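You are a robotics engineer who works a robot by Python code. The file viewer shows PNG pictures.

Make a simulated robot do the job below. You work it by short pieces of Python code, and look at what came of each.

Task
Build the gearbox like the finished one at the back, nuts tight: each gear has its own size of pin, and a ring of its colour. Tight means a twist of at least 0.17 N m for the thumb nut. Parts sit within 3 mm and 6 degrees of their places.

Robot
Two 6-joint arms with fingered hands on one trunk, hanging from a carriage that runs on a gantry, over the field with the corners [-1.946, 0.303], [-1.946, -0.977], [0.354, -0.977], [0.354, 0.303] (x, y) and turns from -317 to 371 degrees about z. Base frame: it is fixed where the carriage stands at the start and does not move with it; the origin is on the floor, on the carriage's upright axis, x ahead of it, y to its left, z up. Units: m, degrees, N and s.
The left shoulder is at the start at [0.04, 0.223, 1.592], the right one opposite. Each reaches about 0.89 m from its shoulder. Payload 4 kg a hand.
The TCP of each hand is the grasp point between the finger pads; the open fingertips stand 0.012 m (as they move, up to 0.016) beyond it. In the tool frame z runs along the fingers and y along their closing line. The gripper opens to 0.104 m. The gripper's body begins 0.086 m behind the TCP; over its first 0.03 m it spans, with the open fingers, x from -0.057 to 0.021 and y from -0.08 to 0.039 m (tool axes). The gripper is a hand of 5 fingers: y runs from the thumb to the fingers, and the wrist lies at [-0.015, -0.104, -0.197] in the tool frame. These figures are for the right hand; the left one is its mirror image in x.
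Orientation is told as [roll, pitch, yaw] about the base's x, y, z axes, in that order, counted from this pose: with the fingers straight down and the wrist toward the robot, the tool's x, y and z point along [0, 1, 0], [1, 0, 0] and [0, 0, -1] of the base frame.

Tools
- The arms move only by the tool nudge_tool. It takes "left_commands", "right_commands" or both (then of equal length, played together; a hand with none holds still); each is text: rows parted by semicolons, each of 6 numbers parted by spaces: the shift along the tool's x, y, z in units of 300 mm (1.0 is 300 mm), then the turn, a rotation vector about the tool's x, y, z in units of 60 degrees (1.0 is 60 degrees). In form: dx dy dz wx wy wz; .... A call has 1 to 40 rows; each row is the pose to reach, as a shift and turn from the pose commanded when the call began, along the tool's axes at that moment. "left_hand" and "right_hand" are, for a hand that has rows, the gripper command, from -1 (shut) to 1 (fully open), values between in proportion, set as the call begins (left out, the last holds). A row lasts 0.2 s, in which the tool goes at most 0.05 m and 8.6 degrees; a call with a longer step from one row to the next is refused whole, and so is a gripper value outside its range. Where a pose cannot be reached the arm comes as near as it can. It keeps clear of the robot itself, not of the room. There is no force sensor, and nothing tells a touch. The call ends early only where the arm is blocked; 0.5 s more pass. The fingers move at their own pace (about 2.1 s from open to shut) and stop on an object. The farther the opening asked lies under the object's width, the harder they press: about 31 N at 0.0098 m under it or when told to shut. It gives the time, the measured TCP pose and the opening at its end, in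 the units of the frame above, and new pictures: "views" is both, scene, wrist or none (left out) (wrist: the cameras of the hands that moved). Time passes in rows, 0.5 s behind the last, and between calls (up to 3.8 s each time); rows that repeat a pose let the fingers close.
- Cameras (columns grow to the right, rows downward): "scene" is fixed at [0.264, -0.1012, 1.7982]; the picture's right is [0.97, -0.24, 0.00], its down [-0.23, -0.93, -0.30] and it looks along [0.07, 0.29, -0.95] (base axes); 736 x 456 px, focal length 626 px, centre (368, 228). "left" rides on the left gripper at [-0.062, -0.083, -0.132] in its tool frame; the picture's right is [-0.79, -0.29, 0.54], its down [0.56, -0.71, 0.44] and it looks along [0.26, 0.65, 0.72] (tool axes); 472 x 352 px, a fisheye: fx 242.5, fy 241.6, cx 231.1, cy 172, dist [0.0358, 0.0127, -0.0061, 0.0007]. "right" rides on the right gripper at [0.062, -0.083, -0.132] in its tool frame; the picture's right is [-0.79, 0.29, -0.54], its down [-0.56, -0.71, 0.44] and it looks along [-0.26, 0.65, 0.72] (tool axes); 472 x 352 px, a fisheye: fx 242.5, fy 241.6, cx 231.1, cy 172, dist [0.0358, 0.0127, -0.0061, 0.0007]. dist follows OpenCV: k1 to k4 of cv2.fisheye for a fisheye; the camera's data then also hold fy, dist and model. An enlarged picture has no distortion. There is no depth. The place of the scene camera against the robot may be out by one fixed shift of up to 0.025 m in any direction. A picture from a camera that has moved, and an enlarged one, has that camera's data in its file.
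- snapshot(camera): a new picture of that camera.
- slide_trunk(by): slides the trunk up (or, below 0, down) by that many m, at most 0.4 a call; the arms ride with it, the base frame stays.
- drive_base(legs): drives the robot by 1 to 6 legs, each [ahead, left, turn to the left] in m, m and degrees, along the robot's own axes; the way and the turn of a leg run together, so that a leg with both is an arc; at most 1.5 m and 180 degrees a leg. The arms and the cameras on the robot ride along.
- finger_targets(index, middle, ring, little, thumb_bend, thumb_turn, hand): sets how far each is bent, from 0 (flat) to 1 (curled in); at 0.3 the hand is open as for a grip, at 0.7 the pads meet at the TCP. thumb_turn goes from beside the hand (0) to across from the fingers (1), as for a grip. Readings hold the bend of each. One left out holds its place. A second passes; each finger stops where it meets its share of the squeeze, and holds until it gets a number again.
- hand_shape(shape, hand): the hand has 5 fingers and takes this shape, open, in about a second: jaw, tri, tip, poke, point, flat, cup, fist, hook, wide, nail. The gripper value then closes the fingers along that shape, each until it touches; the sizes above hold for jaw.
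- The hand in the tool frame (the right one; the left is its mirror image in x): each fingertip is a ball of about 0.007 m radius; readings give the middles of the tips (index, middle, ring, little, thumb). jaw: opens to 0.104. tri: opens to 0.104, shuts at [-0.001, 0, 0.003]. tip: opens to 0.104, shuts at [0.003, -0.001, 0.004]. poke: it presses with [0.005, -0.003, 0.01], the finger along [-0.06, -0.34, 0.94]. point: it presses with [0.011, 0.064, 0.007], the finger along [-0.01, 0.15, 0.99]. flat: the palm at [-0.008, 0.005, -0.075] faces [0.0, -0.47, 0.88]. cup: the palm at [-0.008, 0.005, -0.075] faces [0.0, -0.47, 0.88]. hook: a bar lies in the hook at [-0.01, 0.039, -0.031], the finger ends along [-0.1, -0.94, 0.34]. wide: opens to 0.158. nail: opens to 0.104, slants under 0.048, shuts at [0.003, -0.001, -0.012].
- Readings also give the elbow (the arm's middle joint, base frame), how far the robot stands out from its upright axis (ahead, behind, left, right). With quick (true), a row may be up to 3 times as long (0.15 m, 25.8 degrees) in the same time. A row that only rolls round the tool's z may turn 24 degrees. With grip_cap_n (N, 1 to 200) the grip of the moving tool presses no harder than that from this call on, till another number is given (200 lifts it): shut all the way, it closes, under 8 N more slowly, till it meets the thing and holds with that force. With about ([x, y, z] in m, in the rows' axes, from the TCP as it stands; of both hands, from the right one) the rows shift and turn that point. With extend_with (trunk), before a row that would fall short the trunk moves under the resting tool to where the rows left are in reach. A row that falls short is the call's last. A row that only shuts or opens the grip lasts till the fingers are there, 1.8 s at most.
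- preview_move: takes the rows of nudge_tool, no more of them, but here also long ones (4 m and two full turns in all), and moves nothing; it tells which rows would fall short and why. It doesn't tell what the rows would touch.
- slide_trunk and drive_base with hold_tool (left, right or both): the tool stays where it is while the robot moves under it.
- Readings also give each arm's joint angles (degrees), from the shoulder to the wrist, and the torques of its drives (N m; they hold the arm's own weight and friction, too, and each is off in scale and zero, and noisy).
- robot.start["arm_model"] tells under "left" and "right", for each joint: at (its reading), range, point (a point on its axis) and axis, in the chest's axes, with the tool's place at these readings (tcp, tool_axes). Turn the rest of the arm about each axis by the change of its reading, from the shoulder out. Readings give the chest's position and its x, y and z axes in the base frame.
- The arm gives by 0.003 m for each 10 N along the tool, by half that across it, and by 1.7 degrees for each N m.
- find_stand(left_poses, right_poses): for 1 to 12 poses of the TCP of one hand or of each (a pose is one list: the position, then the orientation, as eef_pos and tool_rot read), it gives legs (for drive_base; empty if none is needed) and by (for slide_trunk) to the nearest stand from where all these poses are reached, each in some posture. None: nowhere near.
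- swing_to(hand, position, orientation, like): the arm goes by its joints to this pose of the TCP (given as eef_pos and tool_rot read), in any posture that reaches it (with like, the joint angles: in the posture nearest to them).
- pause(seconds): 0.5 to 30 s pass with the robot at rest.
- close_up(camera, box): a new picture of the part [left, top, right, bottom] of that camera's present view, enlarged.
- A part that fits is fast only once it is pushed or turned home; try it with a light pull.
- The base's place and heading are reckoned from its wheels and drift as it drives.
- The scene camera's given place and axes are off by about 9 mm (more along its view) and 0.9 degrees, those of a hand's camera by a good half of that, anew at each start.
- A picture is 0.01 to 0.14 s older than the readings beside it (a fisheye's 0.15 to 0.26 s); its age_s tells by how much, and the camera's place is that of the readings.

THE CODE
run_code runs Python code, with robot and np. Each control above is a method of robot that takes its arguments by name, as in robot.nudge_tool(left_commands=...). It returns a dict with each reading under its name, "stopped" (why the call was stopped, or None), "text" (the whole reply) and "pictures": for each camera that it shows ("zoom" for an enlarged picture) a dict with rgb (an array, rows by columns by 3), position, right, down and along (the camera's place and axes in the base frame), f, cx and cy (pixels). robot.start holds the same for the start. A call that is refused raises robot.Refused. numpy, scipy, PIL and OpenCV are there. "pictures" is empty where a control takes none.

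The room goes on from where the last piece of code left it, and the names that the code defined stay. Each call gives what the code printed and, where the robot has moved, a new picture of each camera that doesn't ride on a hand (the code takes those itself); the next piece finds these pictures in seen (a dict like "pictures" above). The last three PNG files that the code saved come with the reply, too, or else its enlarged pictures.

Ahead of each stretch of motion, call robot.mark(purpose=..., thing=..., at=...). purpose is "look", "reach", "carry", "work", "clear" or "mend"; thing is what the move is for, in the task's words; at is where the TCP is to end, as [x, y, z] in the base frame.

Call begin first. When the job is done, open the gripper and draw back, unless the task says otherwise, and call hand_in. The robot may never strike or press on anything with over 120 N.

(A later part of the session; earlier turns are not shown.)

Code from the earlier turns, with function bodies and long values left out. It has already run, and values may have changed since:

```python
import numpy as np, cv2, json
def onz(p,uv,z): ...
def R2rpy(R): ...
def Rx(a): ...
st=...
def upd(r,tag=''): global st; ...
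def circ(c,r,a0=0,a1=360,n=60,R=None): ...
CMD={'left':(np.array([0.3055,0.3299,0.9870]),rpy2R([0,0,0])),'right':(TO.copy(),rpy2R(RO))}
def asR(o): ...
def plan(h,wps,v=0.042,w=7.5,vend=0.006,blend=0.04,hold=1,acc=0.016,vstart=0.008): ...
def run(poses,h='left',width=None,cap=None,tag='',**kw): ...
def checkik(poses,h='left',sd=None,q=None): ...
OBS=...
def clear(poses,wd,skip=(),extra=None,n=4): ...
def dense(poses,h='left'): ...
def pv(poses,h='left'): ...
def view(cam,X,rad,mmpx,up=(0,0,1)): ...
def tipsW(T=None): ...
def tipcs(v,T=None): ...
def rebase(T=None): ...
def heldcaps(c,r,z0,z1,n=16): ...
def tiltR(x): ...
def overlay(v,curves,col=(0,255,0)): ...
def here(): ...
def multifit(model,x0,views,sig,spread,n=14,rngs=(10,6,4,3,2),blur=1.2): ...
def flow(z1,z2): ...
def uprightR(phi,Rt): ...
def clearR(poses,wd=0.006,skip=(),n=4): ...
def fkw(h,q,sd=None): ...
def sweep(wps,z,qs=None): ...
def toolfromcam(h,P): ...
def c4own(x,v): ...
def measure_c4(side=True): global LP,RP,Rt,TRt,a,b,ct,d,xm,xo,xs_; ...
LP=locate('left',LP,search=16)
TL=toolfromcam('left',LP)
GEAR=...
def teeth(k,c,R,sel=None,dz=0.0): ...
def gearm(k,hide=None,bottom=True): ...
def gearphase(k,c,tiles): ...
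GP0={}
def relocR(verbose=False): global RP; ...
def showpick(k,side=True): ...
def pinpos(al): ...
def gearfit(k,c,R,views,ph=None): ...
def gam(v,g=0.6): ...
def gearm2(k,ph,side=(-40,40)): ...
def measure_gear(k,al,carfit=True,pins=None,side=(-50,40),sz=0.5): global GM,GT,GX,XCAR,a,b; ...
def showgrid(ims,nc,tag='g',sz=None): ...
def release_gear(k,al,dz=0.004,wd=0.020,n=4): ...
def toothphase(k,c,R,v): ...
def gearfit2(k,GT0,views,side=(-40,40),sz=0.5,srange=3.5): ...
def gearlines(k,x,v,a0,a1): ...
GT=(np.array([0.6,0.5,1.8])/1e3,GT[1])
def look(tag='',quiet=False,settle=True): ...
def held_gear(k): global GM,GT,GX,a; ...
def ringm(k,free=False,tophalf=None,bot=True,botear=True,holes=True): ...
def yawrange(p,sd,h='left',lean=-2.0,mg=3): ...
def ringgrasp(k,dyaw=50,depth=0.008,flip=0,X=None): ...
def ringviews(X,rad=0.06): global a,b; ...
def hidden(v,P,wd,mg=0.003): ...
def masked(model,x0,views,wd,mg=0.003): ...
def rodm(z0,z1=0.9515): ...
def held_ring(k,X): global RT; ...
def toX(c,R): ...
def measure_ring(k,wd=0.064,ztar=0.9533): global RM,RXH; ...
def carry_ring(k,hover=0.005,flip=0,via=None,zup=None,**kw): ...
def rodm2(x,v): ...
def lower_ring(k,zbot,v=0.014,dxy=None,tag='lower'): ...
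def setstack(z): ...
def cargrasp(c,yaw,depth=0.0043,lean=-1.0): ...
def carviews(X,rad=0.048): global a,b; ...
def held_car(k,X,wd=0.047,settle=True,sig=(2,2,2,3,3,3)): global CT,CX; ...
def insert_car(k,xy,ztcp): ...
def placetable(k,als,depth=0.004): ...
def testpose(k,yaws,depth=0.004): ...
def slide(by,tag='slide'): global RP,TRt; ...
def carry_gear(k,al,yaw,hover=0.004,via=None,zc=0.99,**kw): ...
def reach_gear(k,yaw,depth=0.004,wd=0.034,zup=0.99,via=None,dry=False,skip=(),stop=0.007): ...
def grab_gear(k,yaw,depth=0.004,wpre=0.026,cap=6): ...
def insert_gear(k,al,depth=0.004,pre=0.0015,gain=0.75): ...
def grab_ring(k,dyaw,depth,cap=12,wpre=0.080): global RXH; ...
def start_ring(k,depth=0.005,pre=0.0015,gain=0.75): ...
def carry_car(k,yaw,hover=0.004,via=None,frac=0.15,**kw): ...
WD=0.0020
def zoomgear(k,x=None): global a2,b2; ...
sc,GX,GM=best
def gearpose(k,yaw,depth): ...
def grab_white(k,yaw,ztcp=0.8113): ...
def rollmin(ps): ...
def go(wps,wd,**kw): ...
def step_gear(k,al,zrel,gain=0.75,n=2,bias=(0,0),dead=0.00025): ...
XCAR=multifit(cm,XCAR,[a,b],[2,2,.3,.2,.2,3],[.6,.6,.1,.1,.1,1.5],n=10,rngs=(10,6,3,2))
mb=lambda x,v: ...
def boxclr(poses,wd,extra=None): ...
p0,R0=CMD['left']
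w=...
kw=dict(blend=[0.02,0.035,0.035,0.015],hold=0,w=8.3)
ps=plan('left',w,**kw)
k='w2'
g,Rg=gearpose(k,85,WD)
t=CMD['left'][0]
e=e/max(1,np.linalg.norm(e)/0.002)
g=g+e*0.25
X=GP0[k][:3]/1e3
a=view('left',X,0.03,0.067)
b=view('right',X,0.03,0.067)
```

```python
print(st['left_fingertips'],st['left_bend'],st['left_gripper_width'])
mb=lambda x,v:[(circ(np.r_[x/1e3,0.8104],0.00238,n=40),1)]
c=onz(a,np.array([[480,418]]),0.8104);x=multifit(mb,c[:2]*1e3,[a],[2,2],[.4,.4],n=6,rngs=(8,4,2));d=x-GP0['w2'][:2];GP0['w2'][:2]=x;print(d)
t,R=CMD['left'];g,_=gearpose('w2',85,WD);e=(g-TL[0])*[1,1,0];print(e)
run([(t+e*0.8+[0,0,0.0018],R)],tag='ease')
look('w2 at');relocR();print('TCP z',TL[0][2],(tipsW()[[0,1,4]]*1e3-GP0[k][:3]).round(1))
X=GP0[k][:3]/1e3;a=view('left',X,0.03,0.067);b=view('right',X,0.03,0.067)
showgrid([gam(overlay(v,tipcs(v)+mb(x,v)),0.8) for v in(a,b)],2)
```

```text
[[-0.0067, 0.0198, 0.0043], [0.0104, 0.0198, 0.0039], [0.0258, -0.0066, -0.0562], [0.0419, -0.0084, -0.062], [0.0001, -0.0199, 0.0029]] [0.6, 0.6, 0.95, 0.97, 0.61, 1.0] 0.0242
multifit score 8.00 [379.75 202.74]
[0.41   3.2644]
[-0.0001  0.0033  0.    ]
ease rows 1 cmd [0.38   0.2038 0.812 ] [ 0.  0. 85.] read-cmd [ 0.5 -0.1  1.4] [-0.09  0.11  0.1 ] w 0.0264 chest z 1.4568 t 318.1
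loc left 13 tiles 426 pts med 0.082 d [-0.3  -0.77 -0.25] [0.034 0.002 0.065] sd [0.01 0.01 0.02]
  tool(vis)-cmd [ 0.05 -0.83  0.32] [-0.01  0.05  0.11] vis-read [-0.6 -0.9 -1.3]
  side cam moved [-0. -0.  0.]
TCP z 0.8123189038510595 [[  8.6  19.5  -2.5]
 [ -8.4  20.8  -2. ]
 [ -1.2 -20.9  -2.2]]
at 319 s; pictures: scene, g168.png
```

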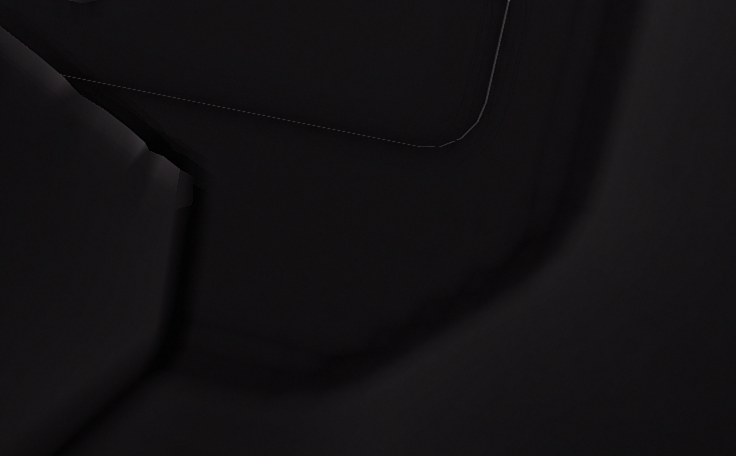

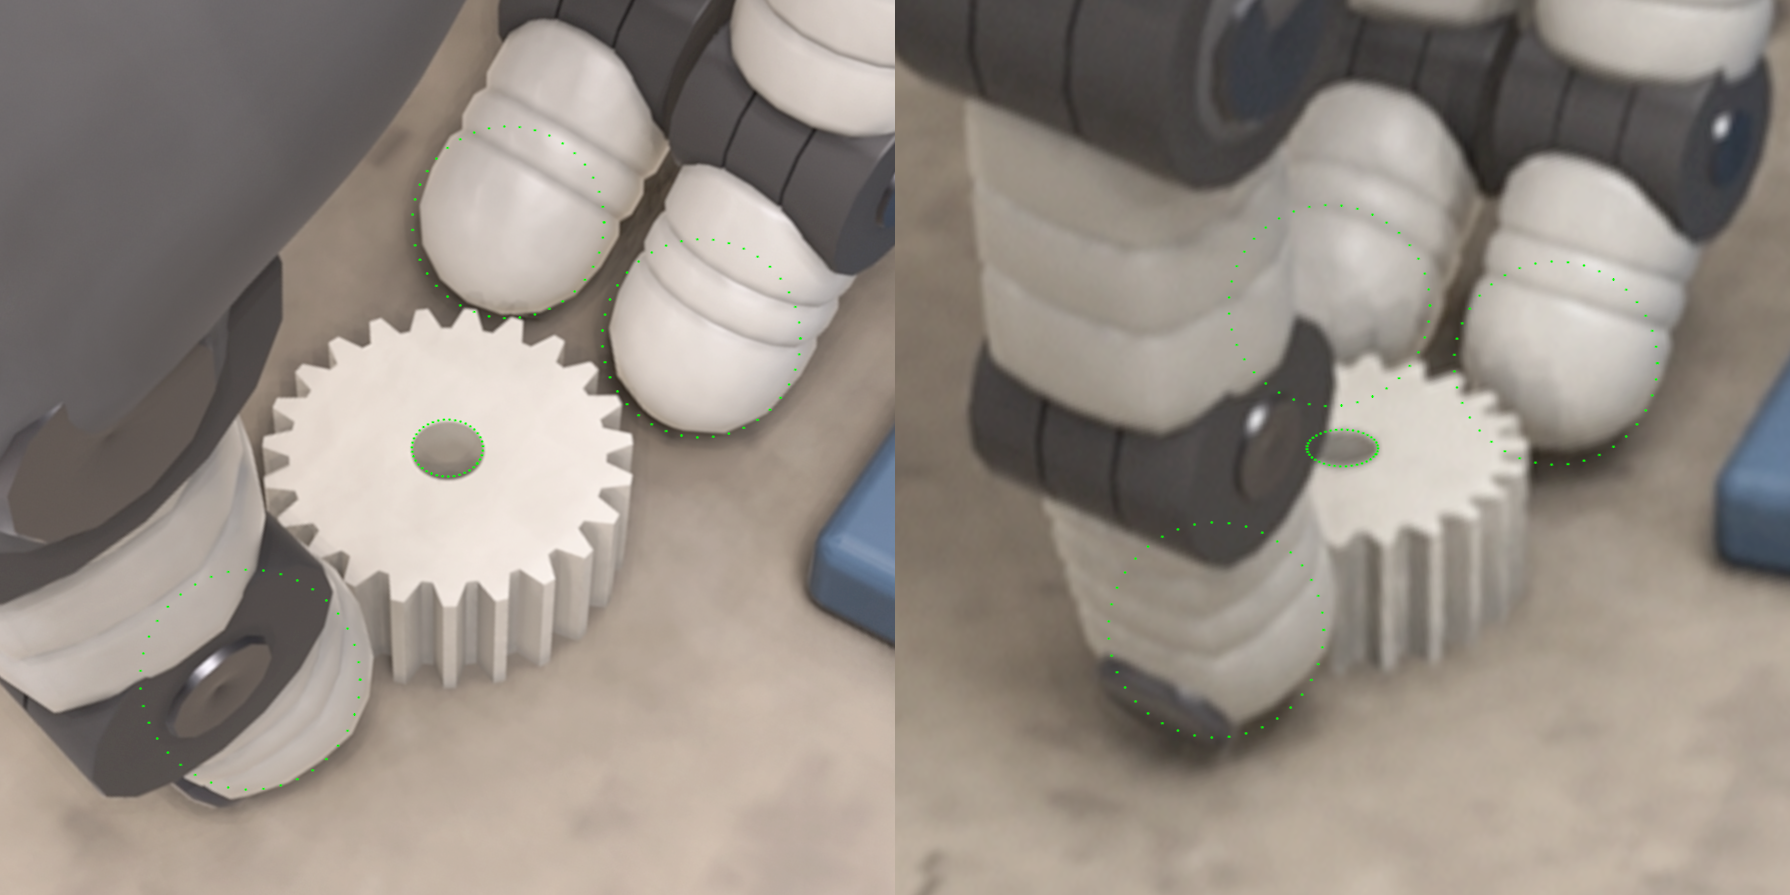

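```python
t,R=CMD['left'];R2=R@Rx(1.5)
run([(np.r_[t[:2],0.8113],R2)]*5,width=0.0,cap=4.5,tag='close')
held_gear('w2');print('TCP z',TL[0][2],'tips',(tipsW()[[0,1,4]]*1e3-GX[:3]).round(1))
def inhand(k,tag='inhand'):
    global GX,GM,a
    look(tag);c=TL[0]+TL[1]@GT[0];a=view('left',c-[0,0,0.005],0.022,0.06)
    x,m=gearfit2(k[0],GT,[a],side=None);ct=TL[1].T@(x[:3]/1e3-TL[0]);d=LP[1].T@(x[:3]/1e3-LP[0])
    print('  gear in tool',(ct*1e3).round(2),'ray mm',(d[:2]/d[2]*165).round(2),'tilt',x[3:5].round(1),'w',st['left_gripper_width']);return gam(overlay(a,m(x,a)),0.75)
d=LP[1].T@(GX[:3]/1e3-LP[0]);print('ray mm',(d[:2]/d[2]*165).round(2))
assert GT[0][2]<0.0017
t,R=CMD['left'];robot.mark(purpose='mend',thing='white gear',at=list(pinpos(273)+[0,0,0.008]))
run([(t+[0,0,0.003],R),(t+[0,0,0.007],R)],tag='lift');i1=inhand('w2')
upd(robot.pause(seconds=1.5),'pause');i2=inhand('w2');showgrid([i1,i2],2)
```

```text
close rows 5 cmd [0.38   0.2038 0.8113] [ 0.   1.5 85. ] read-cmd [1.8 0.9 0.8] [0.03 0.3  0.19] w 0.0132 chest z 1.4568 t 320.0
loc left 13 tiles 425 pts med 0.080 d [-0.14 -0.69 -0.35] [0.016 0.032 0.039] sd [0.01 0.01 0.02]
  tool(vis)-cmd [ 0.6  -0.38  0.6 ] [0.05 0.23 0.1 ] vis-read [-1.2 -1.3 -0.2]
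multifit score 8.00 [379.94 203.05]
multifit score 6.76 [379.94 203.03 810.44   0.38  -0.28   5.73]
gear top in tool [ 0.6 -0.4  1.5] tilt [ 0.4 -0.3]
TCP z 0.8119011208477573 tips [[  8.2  14.2  -2.6]
 [ -8.3  13.8  -4.5]
 [ -0.9 -15.1  -0.7]]
ray mm [ 1.66 37.87]
lift rows 2 cmd [0.38   0.2038 0.8183] [ 0.   1.5 85. ] read-cmd [0.9 0.9 1.6] [0.03 0.3  0.19] w 0.0127 chest z 1.4568 t 320.8
loc left 13 tiles 444 pts med 0.080 d [-0.01 -0.53 -0.29] [-0.     0.042  0.048] sd [0.01 0.01 0.02]
  tool(vis)-cmd [ 0.05 -0.28  0.59] [0.02 0.29 0.12] vis-read [-1.1 -1.2 -0.9]
multifit score 8.00 [379.66 202.47]
multifit score 7.19 [379.61 202.53 817.32   1.79  -1.34   6.27]
  gear in tool [ 0.32 -0.95  1.6 ] ray mm [ 2.12 38.28] tilt [ 1.8 -1.3] w 0.0127
loc left 13 tiles 421 pts med 0.080 d [ 0.08 -0.5  -0.27] [0.008 0.032 0.04 ] sd [0.01 0.01 0.02]
  tool(vis)-cmd [ 0.23 -0.22  0.64] [0.03 0.28 0.11] vis-read [-1.  -1.1 -0.9]
multifit score 8.00 [379.84 202.53]
multifit score 7.17 [379.79 202.59 817.38   1.78  -1.36   6.26]
  gear in tool [ 0.32 -0.96  1.59] ray mm [ 2.12 38.28] tilt [ 1.8 -1.4] w 0.0127
at 323 s; pictures: scene, g169.png, g170.png
```

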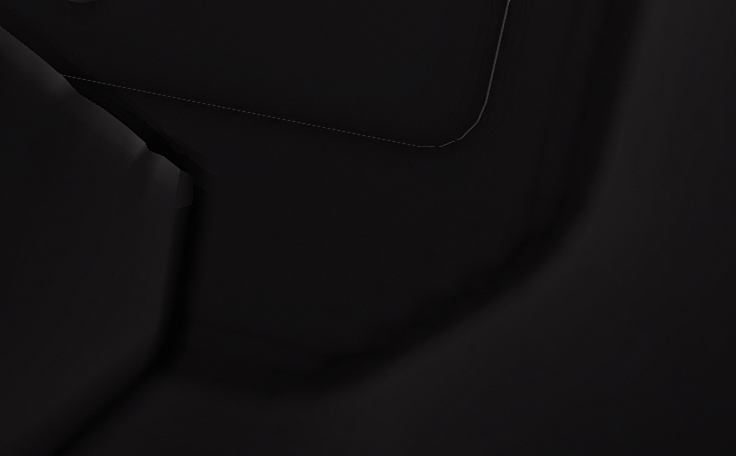

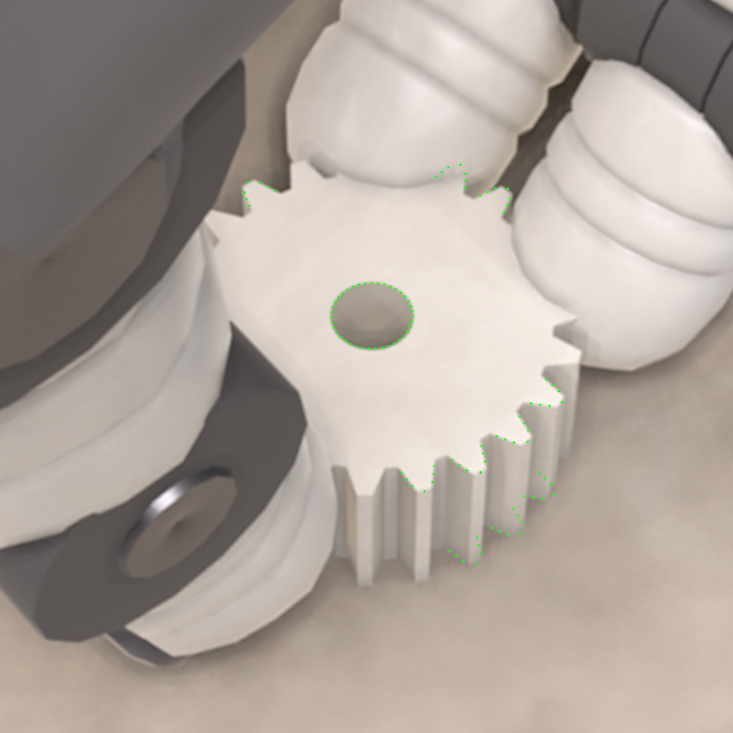

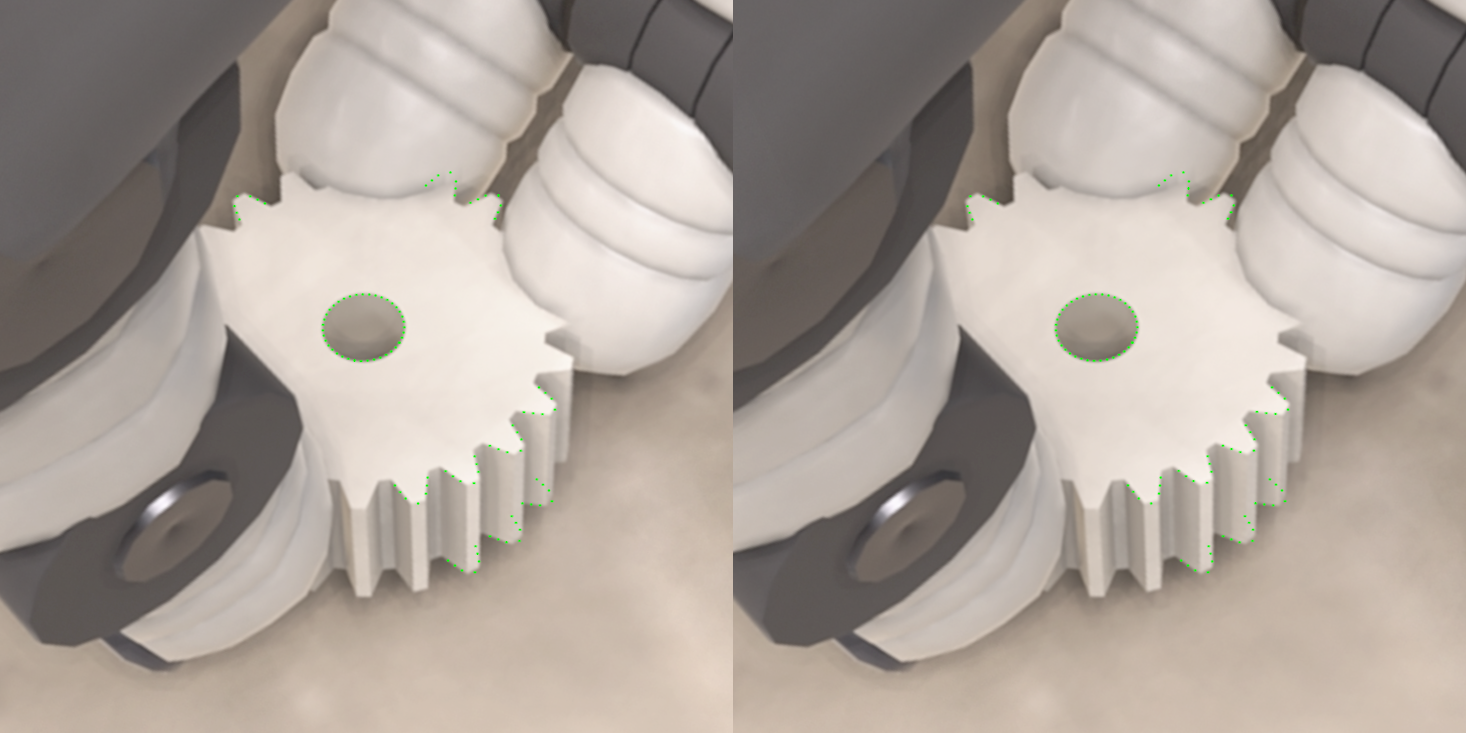

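```python
import inspect
print(CMD['left'][0],R2rpy(CMD['left'][1]),GT,OBS,XCAR,GX)
print(pinpos(274),TL[0],R2rpy(TL[1]))
```

```text
[0.38   0.2038 0.8183] [ 0.   1.5 85. ] (array([ 0.0006, -0.0004,  0.0015]), array([[-0.9963,  0.0855,  0.0085],
       [ 0.0851,  0.9958, -0.0328],
       [-0.0113, -0.0319, -0.9994]])) {'rodL': (np.float64(0.40985), np.float64(0.26079), 0.003, 0.9533), 'rodR': (np.float64(0.49586), np.float64(0.26099), 0.003, 0.9533), 'stack': (np.float64(0.45311999999999997), np.float64(0.26081), 0.035, 0.9169), 'model': (0.605, 0.54, 0.06, 1.02), 'motor': (0.041, 0.429, 0.04, 0.84), 'wring': (0.55, 0.1974, 0.035, 0.816), 'cover': (0.585, 0.357, 0.05, 0.818), 'n1': (0.764, 0.2106, 0.013, 0.819), 'n2': (0.681, 0.12, 0.013, 0.819), 'wood0': (0.155, 0.425, 0.045, 0.835), 'wood1': (0.2, 0.425, 0.045, 0.835), 'wood2': (0.25, 0.425, 0.045, 0.835), 'wood3': (0.29, 0.425, 0.045, 0.835), 'earL': (0.41, 0.2608, 0.0087, 0.9169), 'earR': (0.496, 0.261, 0.0087, 0.9169), 'carrier': (np.float64(0.45316100892262645), np.float64(0.2605136095755337), 0.027, np.float64(0.922519769787833)), 'gw31': (np.float64(0.4683353403059482), np.float64(0.2707627235348368), 0.0125, 0.9326), 'gw152': (np.float64(0.43809208446890696), np.float64(0.2687423310612004), 0.0125, 0.9326)} [453.8816 260.822  922.4016  -0.2648  -0.1762  32.6995] [379.9391 203.0348 810.4436   0.3837  -0.2834   5.7349]
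[0.4547 0.2434 0.932 ] [0.3802 0.2036 0.8189] [ 0.2807  1.495  85.1166]
at 323 s; pictures: none, as the robot has not moved
```

```python
p0,R0=CMD['left'];g=GEAR['w'];p=pinpos(274)
GT=(np.array([0.0003,-0.00095,0.0016]),TL[1].T@tiltR(np.array([1.8,-1.4])))
R=asR([0,0,-16]);t=p+[0,0,0.004+g['h']/1e3]-R@GT[0]
print(t)
def tryw(w,**kw):
    ps=plan('left',w,**kw);r=rollmin(ps);print(len(ps),'roll',r)
    checkik(ps);clear(dense(ps),0.0127,extra=heldcaps(GT[0],g['Ra']/1e3,0,g['h']/1e3),skip=('stack','block'),n=6)
    print('box',boxclr if False else '')
    return ps
w=[(p0+[-0.004,0.004,0.03],R0),((0.36,0.235,0.90),[0,1,82]),((0.37,0.255,0.98),[0,0,50]),(np.r_[t[:2],0.985],R),(t,R)]
ps=tryw(w,v=0.028,blend=[0.02,0.04,0.04,0.02],hold=0,w=6.5,acc=0.008,vstart=0.005)
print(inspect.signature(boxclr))
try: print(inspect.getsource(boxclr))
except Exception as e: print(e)
print(pv(ps[:40]))
```

```text
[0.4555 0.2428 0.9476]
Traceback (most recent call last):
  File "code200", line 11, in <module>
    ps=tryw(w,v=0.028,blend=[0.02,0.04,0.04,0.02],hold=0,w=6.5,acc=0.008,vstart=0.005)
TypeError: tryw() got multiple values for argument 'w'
at 323 s; pictures: none, as the robot has not moved
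```

```python
def tryw(wp,wd=0.0127,extra=None,skip=('stack','block'),**kw):
    ps=plan('left',wp,**kw);r=rollmin(ps);print(len(ps),'roll',r)
    checkik(ps);clear(dense(ps),wd,extra=extra,skip=skip,n=6)
    return ps
hc=heldcaps(GT[0],g['Ra']/1e3,0,g['h']/1e3)
wp=[(p0+[-0.004,0.004,0.03],R0),((0.36,0.235,0.90),[0,1,82]),((0.37,0.255,0.98),[0,0,50]),(np.r_[t[:2],0.985],R),(t,R)]
ps=tryw(wp,extra=hc,v=0.028,blend=[0.02,0.04,0.04,0.02],hold=0,w=6.5,acc=0.008,vstart=0.005)
print(pv(ps[:40]))
```

```text
24 roll [-7.6 -7.7 -7.1 -5.9 -4.7 -3.6 -2.2 -0.4  1.6  3.6  5.9  8.3 10.9 13.5 16.1 18.6 21.1 23.4 25.5 27.3 28.1 26.1 25.  24.4]
ik: err 0.0000 margin 15.3 maxstep 6.6 min|j6| 60 end [-12.  24. 110.  30. -60. -11.]
clear: gw152 7.1(held), gw31 7.5(held), rodR 8.3(middle), earL 12.8(index), rodL 13.0(index), carrier 13.5(held)
(poses, wd, extra=None)
every row is in reach
at 323 s; pictures: scene
```

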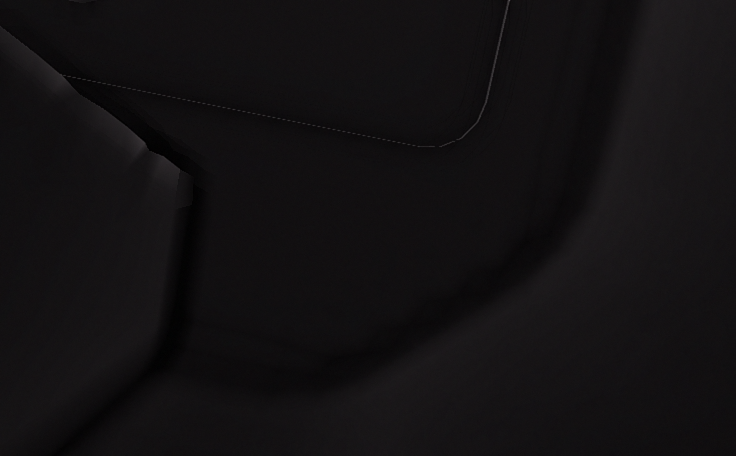

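```python
print(boxclr(dense(ps),0.0127,hc));o=clear(dense(ps[:-4]),0.0127,extra=hc,n=6)
assert o[0][1][0]>0.003
robot.mark(purpose='carry',thing='white gear',at=list(t-[0,0,0.008]))
r=run(ps,tag='carry w2');print(r['left_gripper_width'],r['stopped'])
```

```text
{'plate': (np.float64(10.8), 'index'), 'block': (np.float64(15.9), 'index')}
clear: earL 12.8(index), rodL 13.0(index), stack 21.4(index), carrier 29.3(index), rodR 33.8(middle), gw152 36.1(index)
carry w2 rows 24 cmd [0.4555 0.2428 0.9476] [  0.   0. -16.] read-cmd [-0.6  0.1 -0.8] [-0.07  0.12  0.2 ] w 0.0134 chest z 1.4568 t 328.0
0.0134 None
at 328 s; pictures: scene
```

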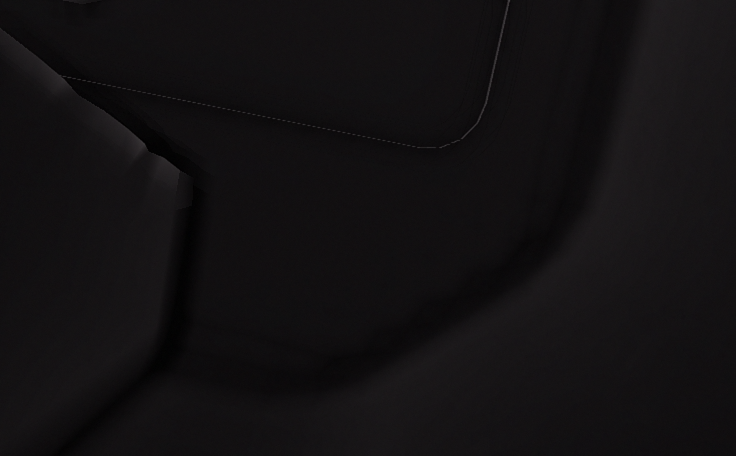

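```python
measure_gear('w2',274,side=(-70,10),pins=[2])
```

```text
loc left 10 tiles 461 pts med 0.073 d [ 0.51 -0.42 -0.17] [0.001 0.078 0.024] sd [0.02 0.04 0.02]
  tool(vis)-cmd [ 0.41 -0.01 -0.39] [-0.05  0.22  0.21] vis-read [ 1.  -0.3  0.3]
  side cam moved [ 0.1  0.  -0. ]
multifit score 8.00 [454.48 243.16]
multifit score 7.21 [454.47 243.16 945.6   -1.27  -5.74  15.65]
  side: dz -0.8 score 6.5 (median 1.8)
fit [454.01 260.83 922.24  -0.15  -0.18  32.22] sd [0.02 0.02 0.02 0.05 0.08 0.1 ] rms 0.54 used [0.41, 0.67]
gear top in tool [ 0.2 -1.2  2.1] tilt [-0.9 -5.9]  BORE BOTTOM - PIN TIP [ 1.22 -0.21  3.32]
at 328 s; pictures: scene, g171.png
```

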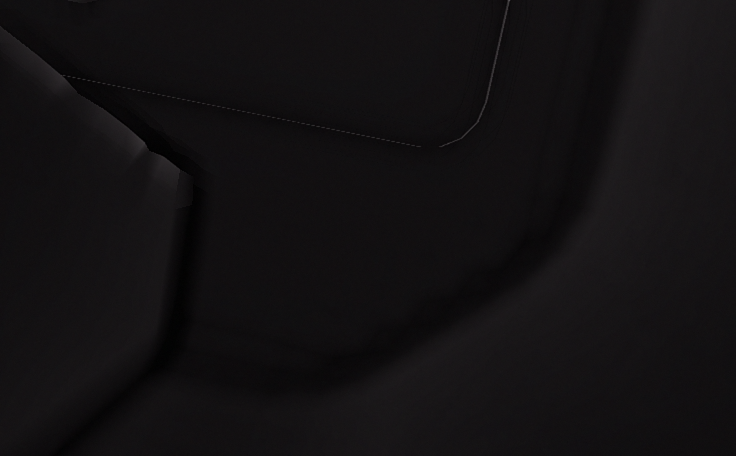

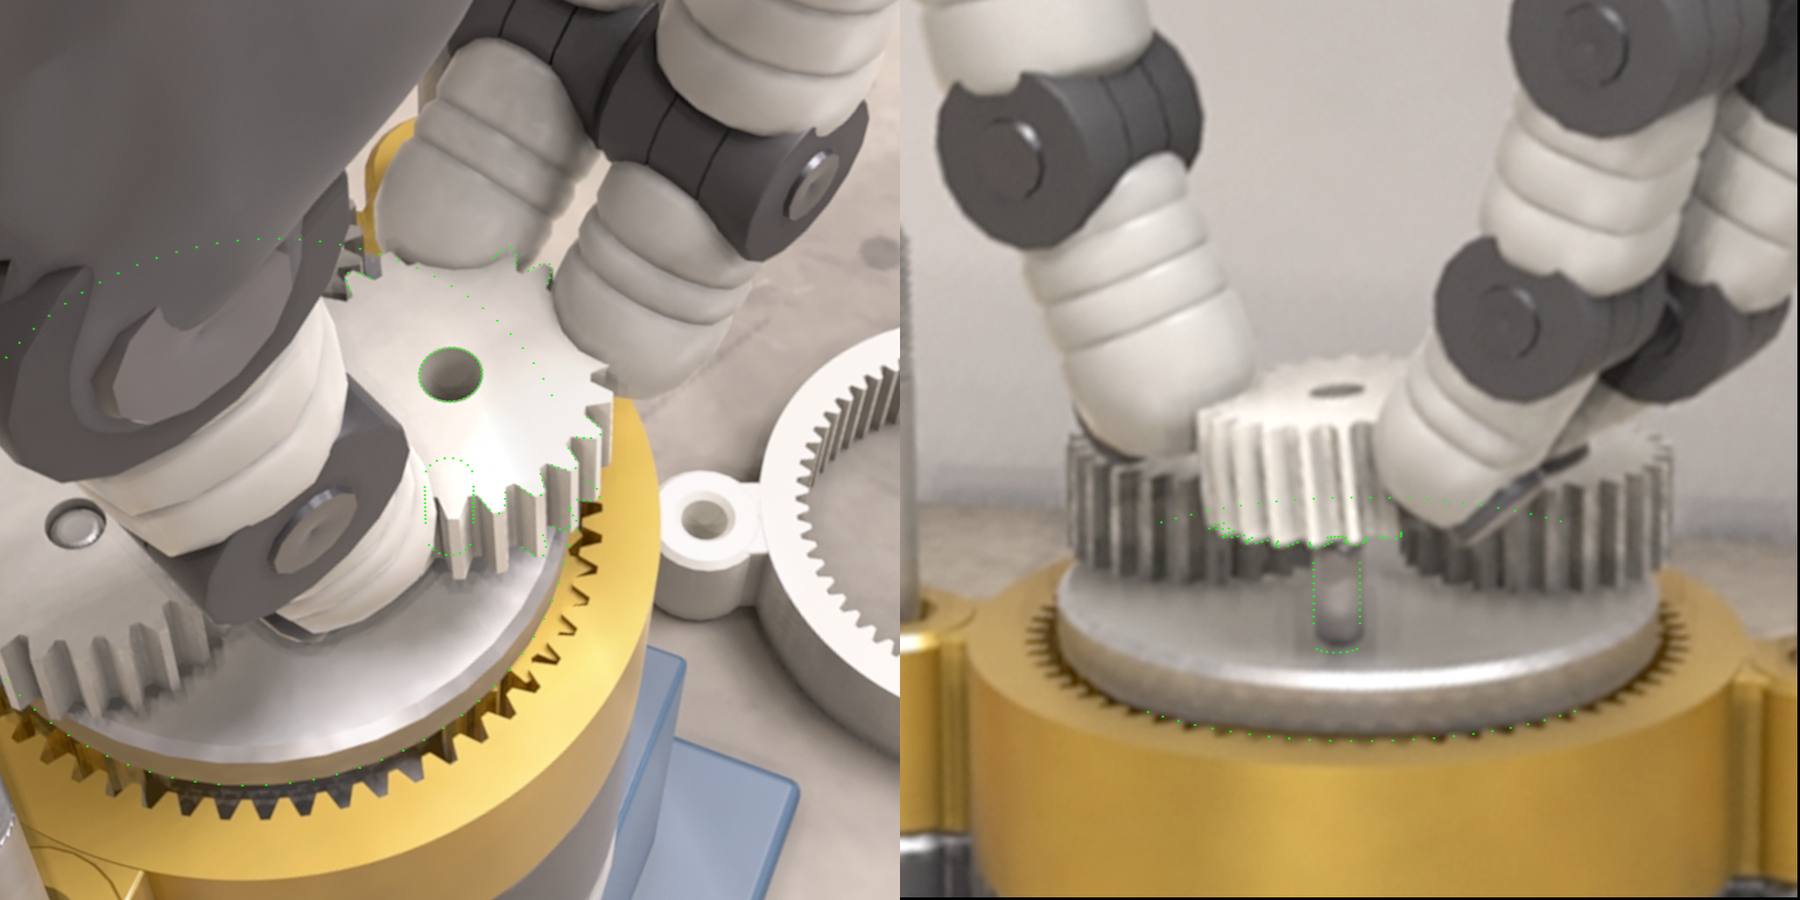

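```python
print(GEAR['w'])
step_gear('w2',274,0.0012)
measure_gear('w2',274,side=(-70,10),pins=[2])
```

```text
{'N': 23, 'Ra': 12.5, 'Rf': 10.55, 'rb': 2.38, 'h': 10}
insert w2 rows 2 cmd [0.4546 0.243  0.9455] [  0.   0. -16.] read-cmd [0.6 0.5 1.4] [-0.07  0.12  0.2 ] w 0.0133 chest z 1.4568 t 329.1
loc left 10 tiles 477 pts med 0.081 d [ 0.65 -0.19  0.29] [0.02  0.073 0.069] sd [0.02 0.04 0.02]
  tool(vis)-cmd [0.44 0.1  0.7 ] [-0.03  0.21  0.22] vis-read [ 0.7 -0.1 -0.6]
  side cam moved [ 0.  -0.1  0. ]
multifit score 8.00 [454.12 243.83]
multifit score 7.28 [454.07 243.81 944.1   -1.38  -5.11  14.25]
  side: dz -0.2 score 6.2 (median 2.0)
fit [453.96 260.9  922.24  -0.09   0.04  33.11] sd [0.02 0.01 0.02 0.05 0.07 0.09] rms 0.55 used [0.47, 0.59]
gear top in tool [ 0.5 -1.   2.2] tilt [-1.5 -5.2]  BORE BOTTOM - PIN TIP [0.15 0.14 2.24]
at 330 s; pictures: scene, g172.png
```

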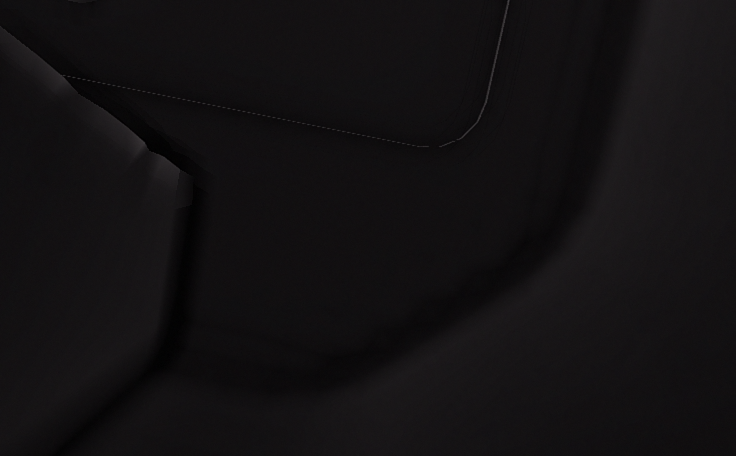

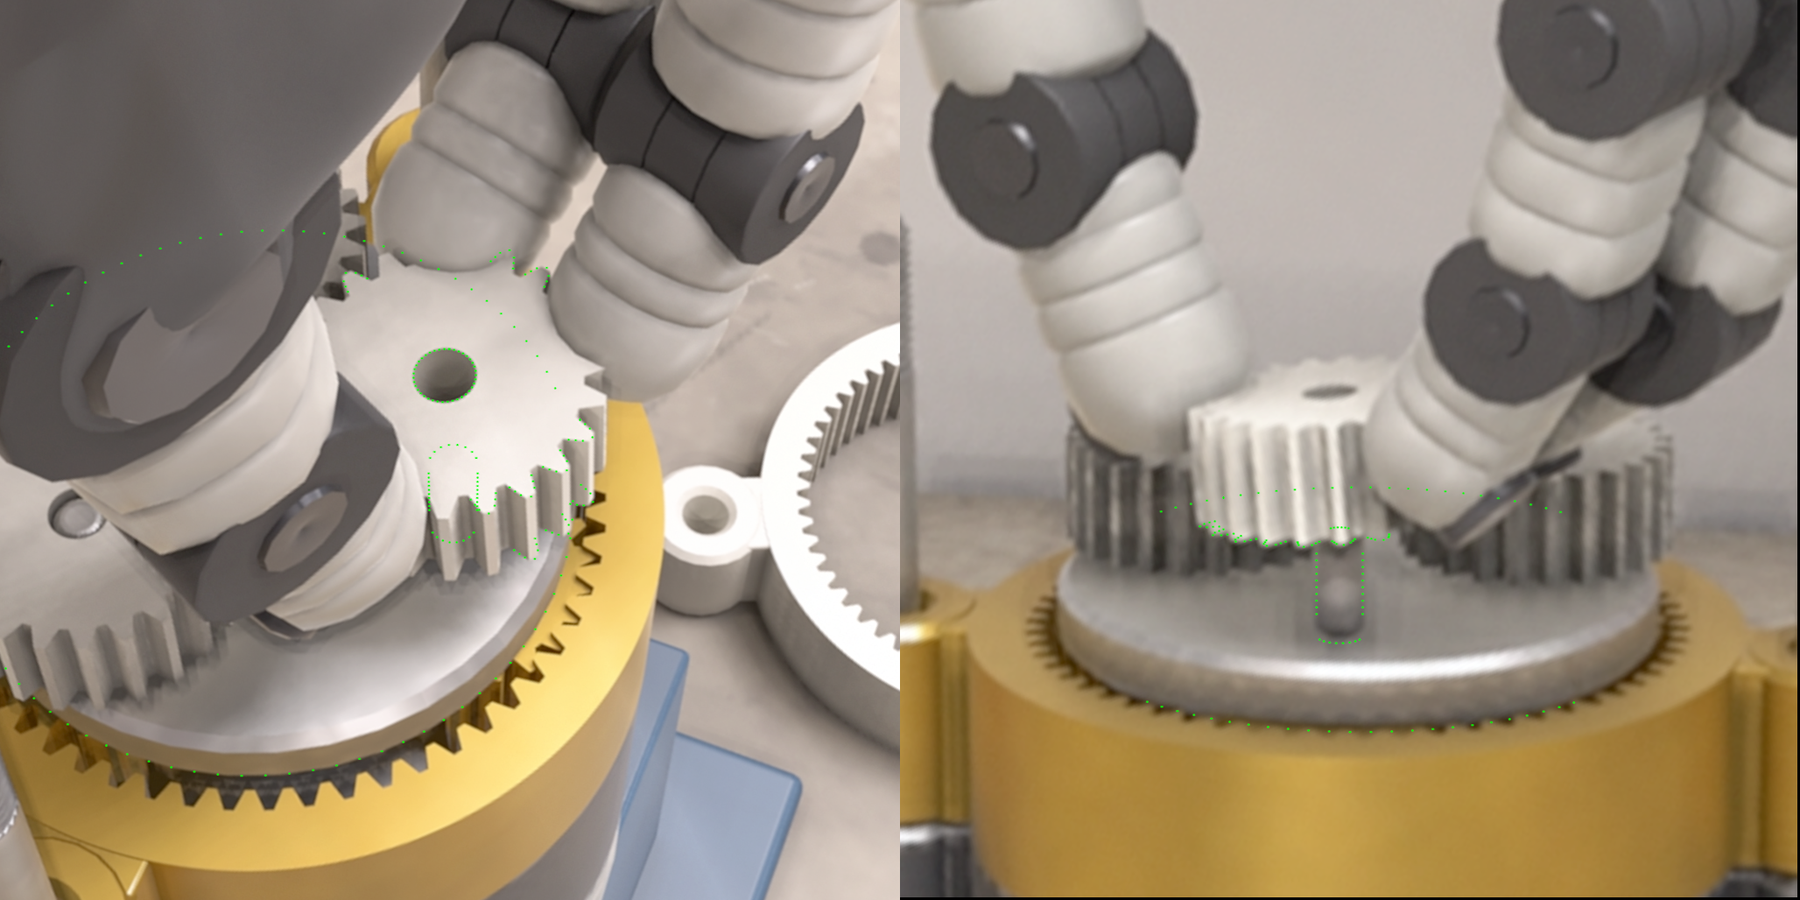

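```python
t,Rc=CMD['left']
run([(t-[0,0,0.002*(i+1)],Rc) for i in range(3)],tag='insert w2')
measure_gear('w2',274,side=(-70,10),pins=[2])
```

```text
insert w2 rows 3 cmd [0.4546 0.243  0.9395] [  0.   0. -16.] read-cmd [1.7 1.  2. ] [-0.07  0.12  0.2 ] w 0.0132 chest z 1.4568 t 330.6
loc left 10 tiles 481 pts med 0.080 d [ 0.47 -0.39  0.1 ] [0.048 0.035 0.031] sd [0.02 0.04 0.02]
  tool(vis)-cmd [1.14 0.26 0.82] [-0.02  0.22  0.21] vis-read [-0.5 -0.6 -1.1]
  side cam moved [-0.  0. -0.]
multifit score 8.00 [454.79 244.01]
multifit score 7.40 [454.76 243.98 938.13  -1.48  -5.38  14.2 ]
  side: dz -0.3 score 5.7 (median 1.8)
fit [454.26 261.31 921.94  -0.57   0.06  31.12] sd [0.02 0.02 0.02 0.03 0.06 0.07] rms 0.57 used [0.41, 0.68]
gear top in tool [ 0.5 -1.   2.3] tilt [-1.6 -5.5]  BORE BOTTOM - PIN TIP [ 1.21 -0.16 -3.59]
at 331 s; pictures: scene, g173.png
```

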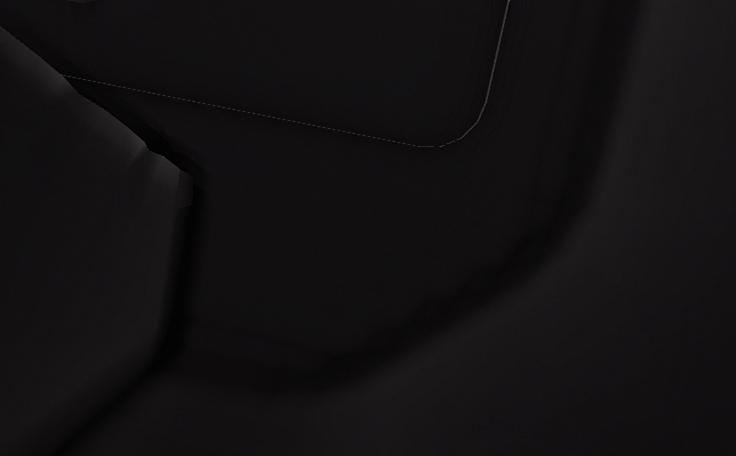

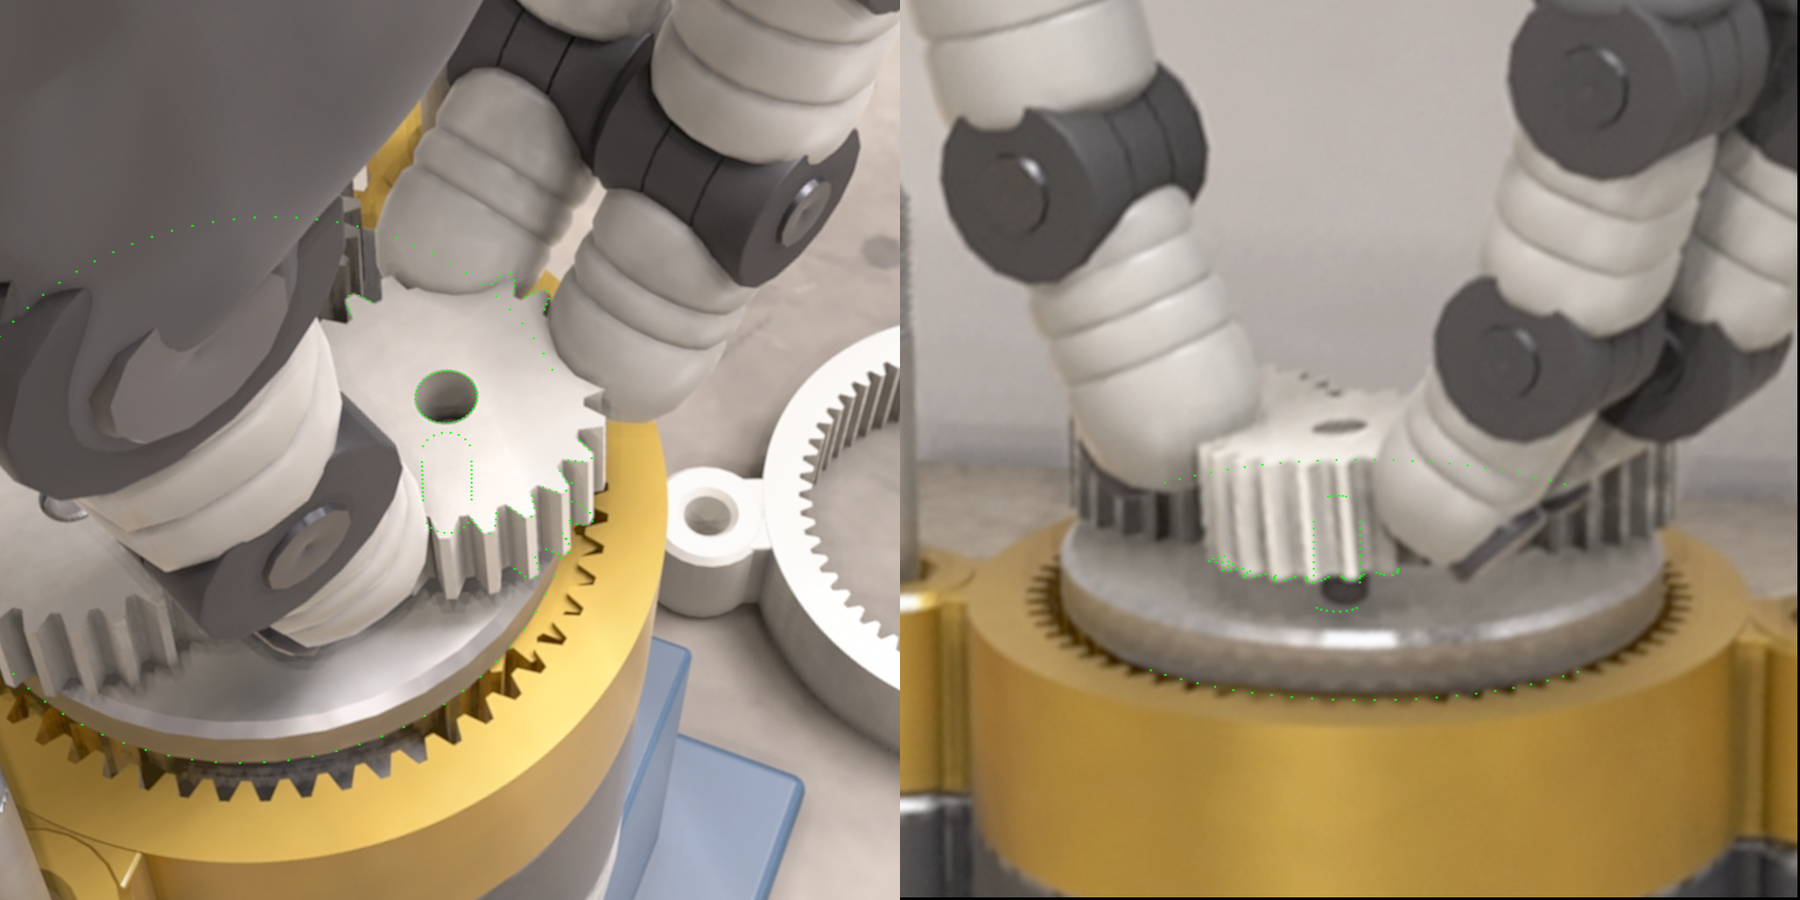

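```python
XCAR[5]=33.5;XCAR[2]=922.4
release_gear('w2',274,dz=0,wd=0.022)
```

```text
release rows 4 cmd [0.4546 0.243  0.9395] [  0.   0. -16.] read-cmd [1.6 0.9 1.9] [-0.07  0.12  0.2 ] w 0.0205 chest z 1.4568 t 332.9
at 333 s; pictures: scene, g174.png
```

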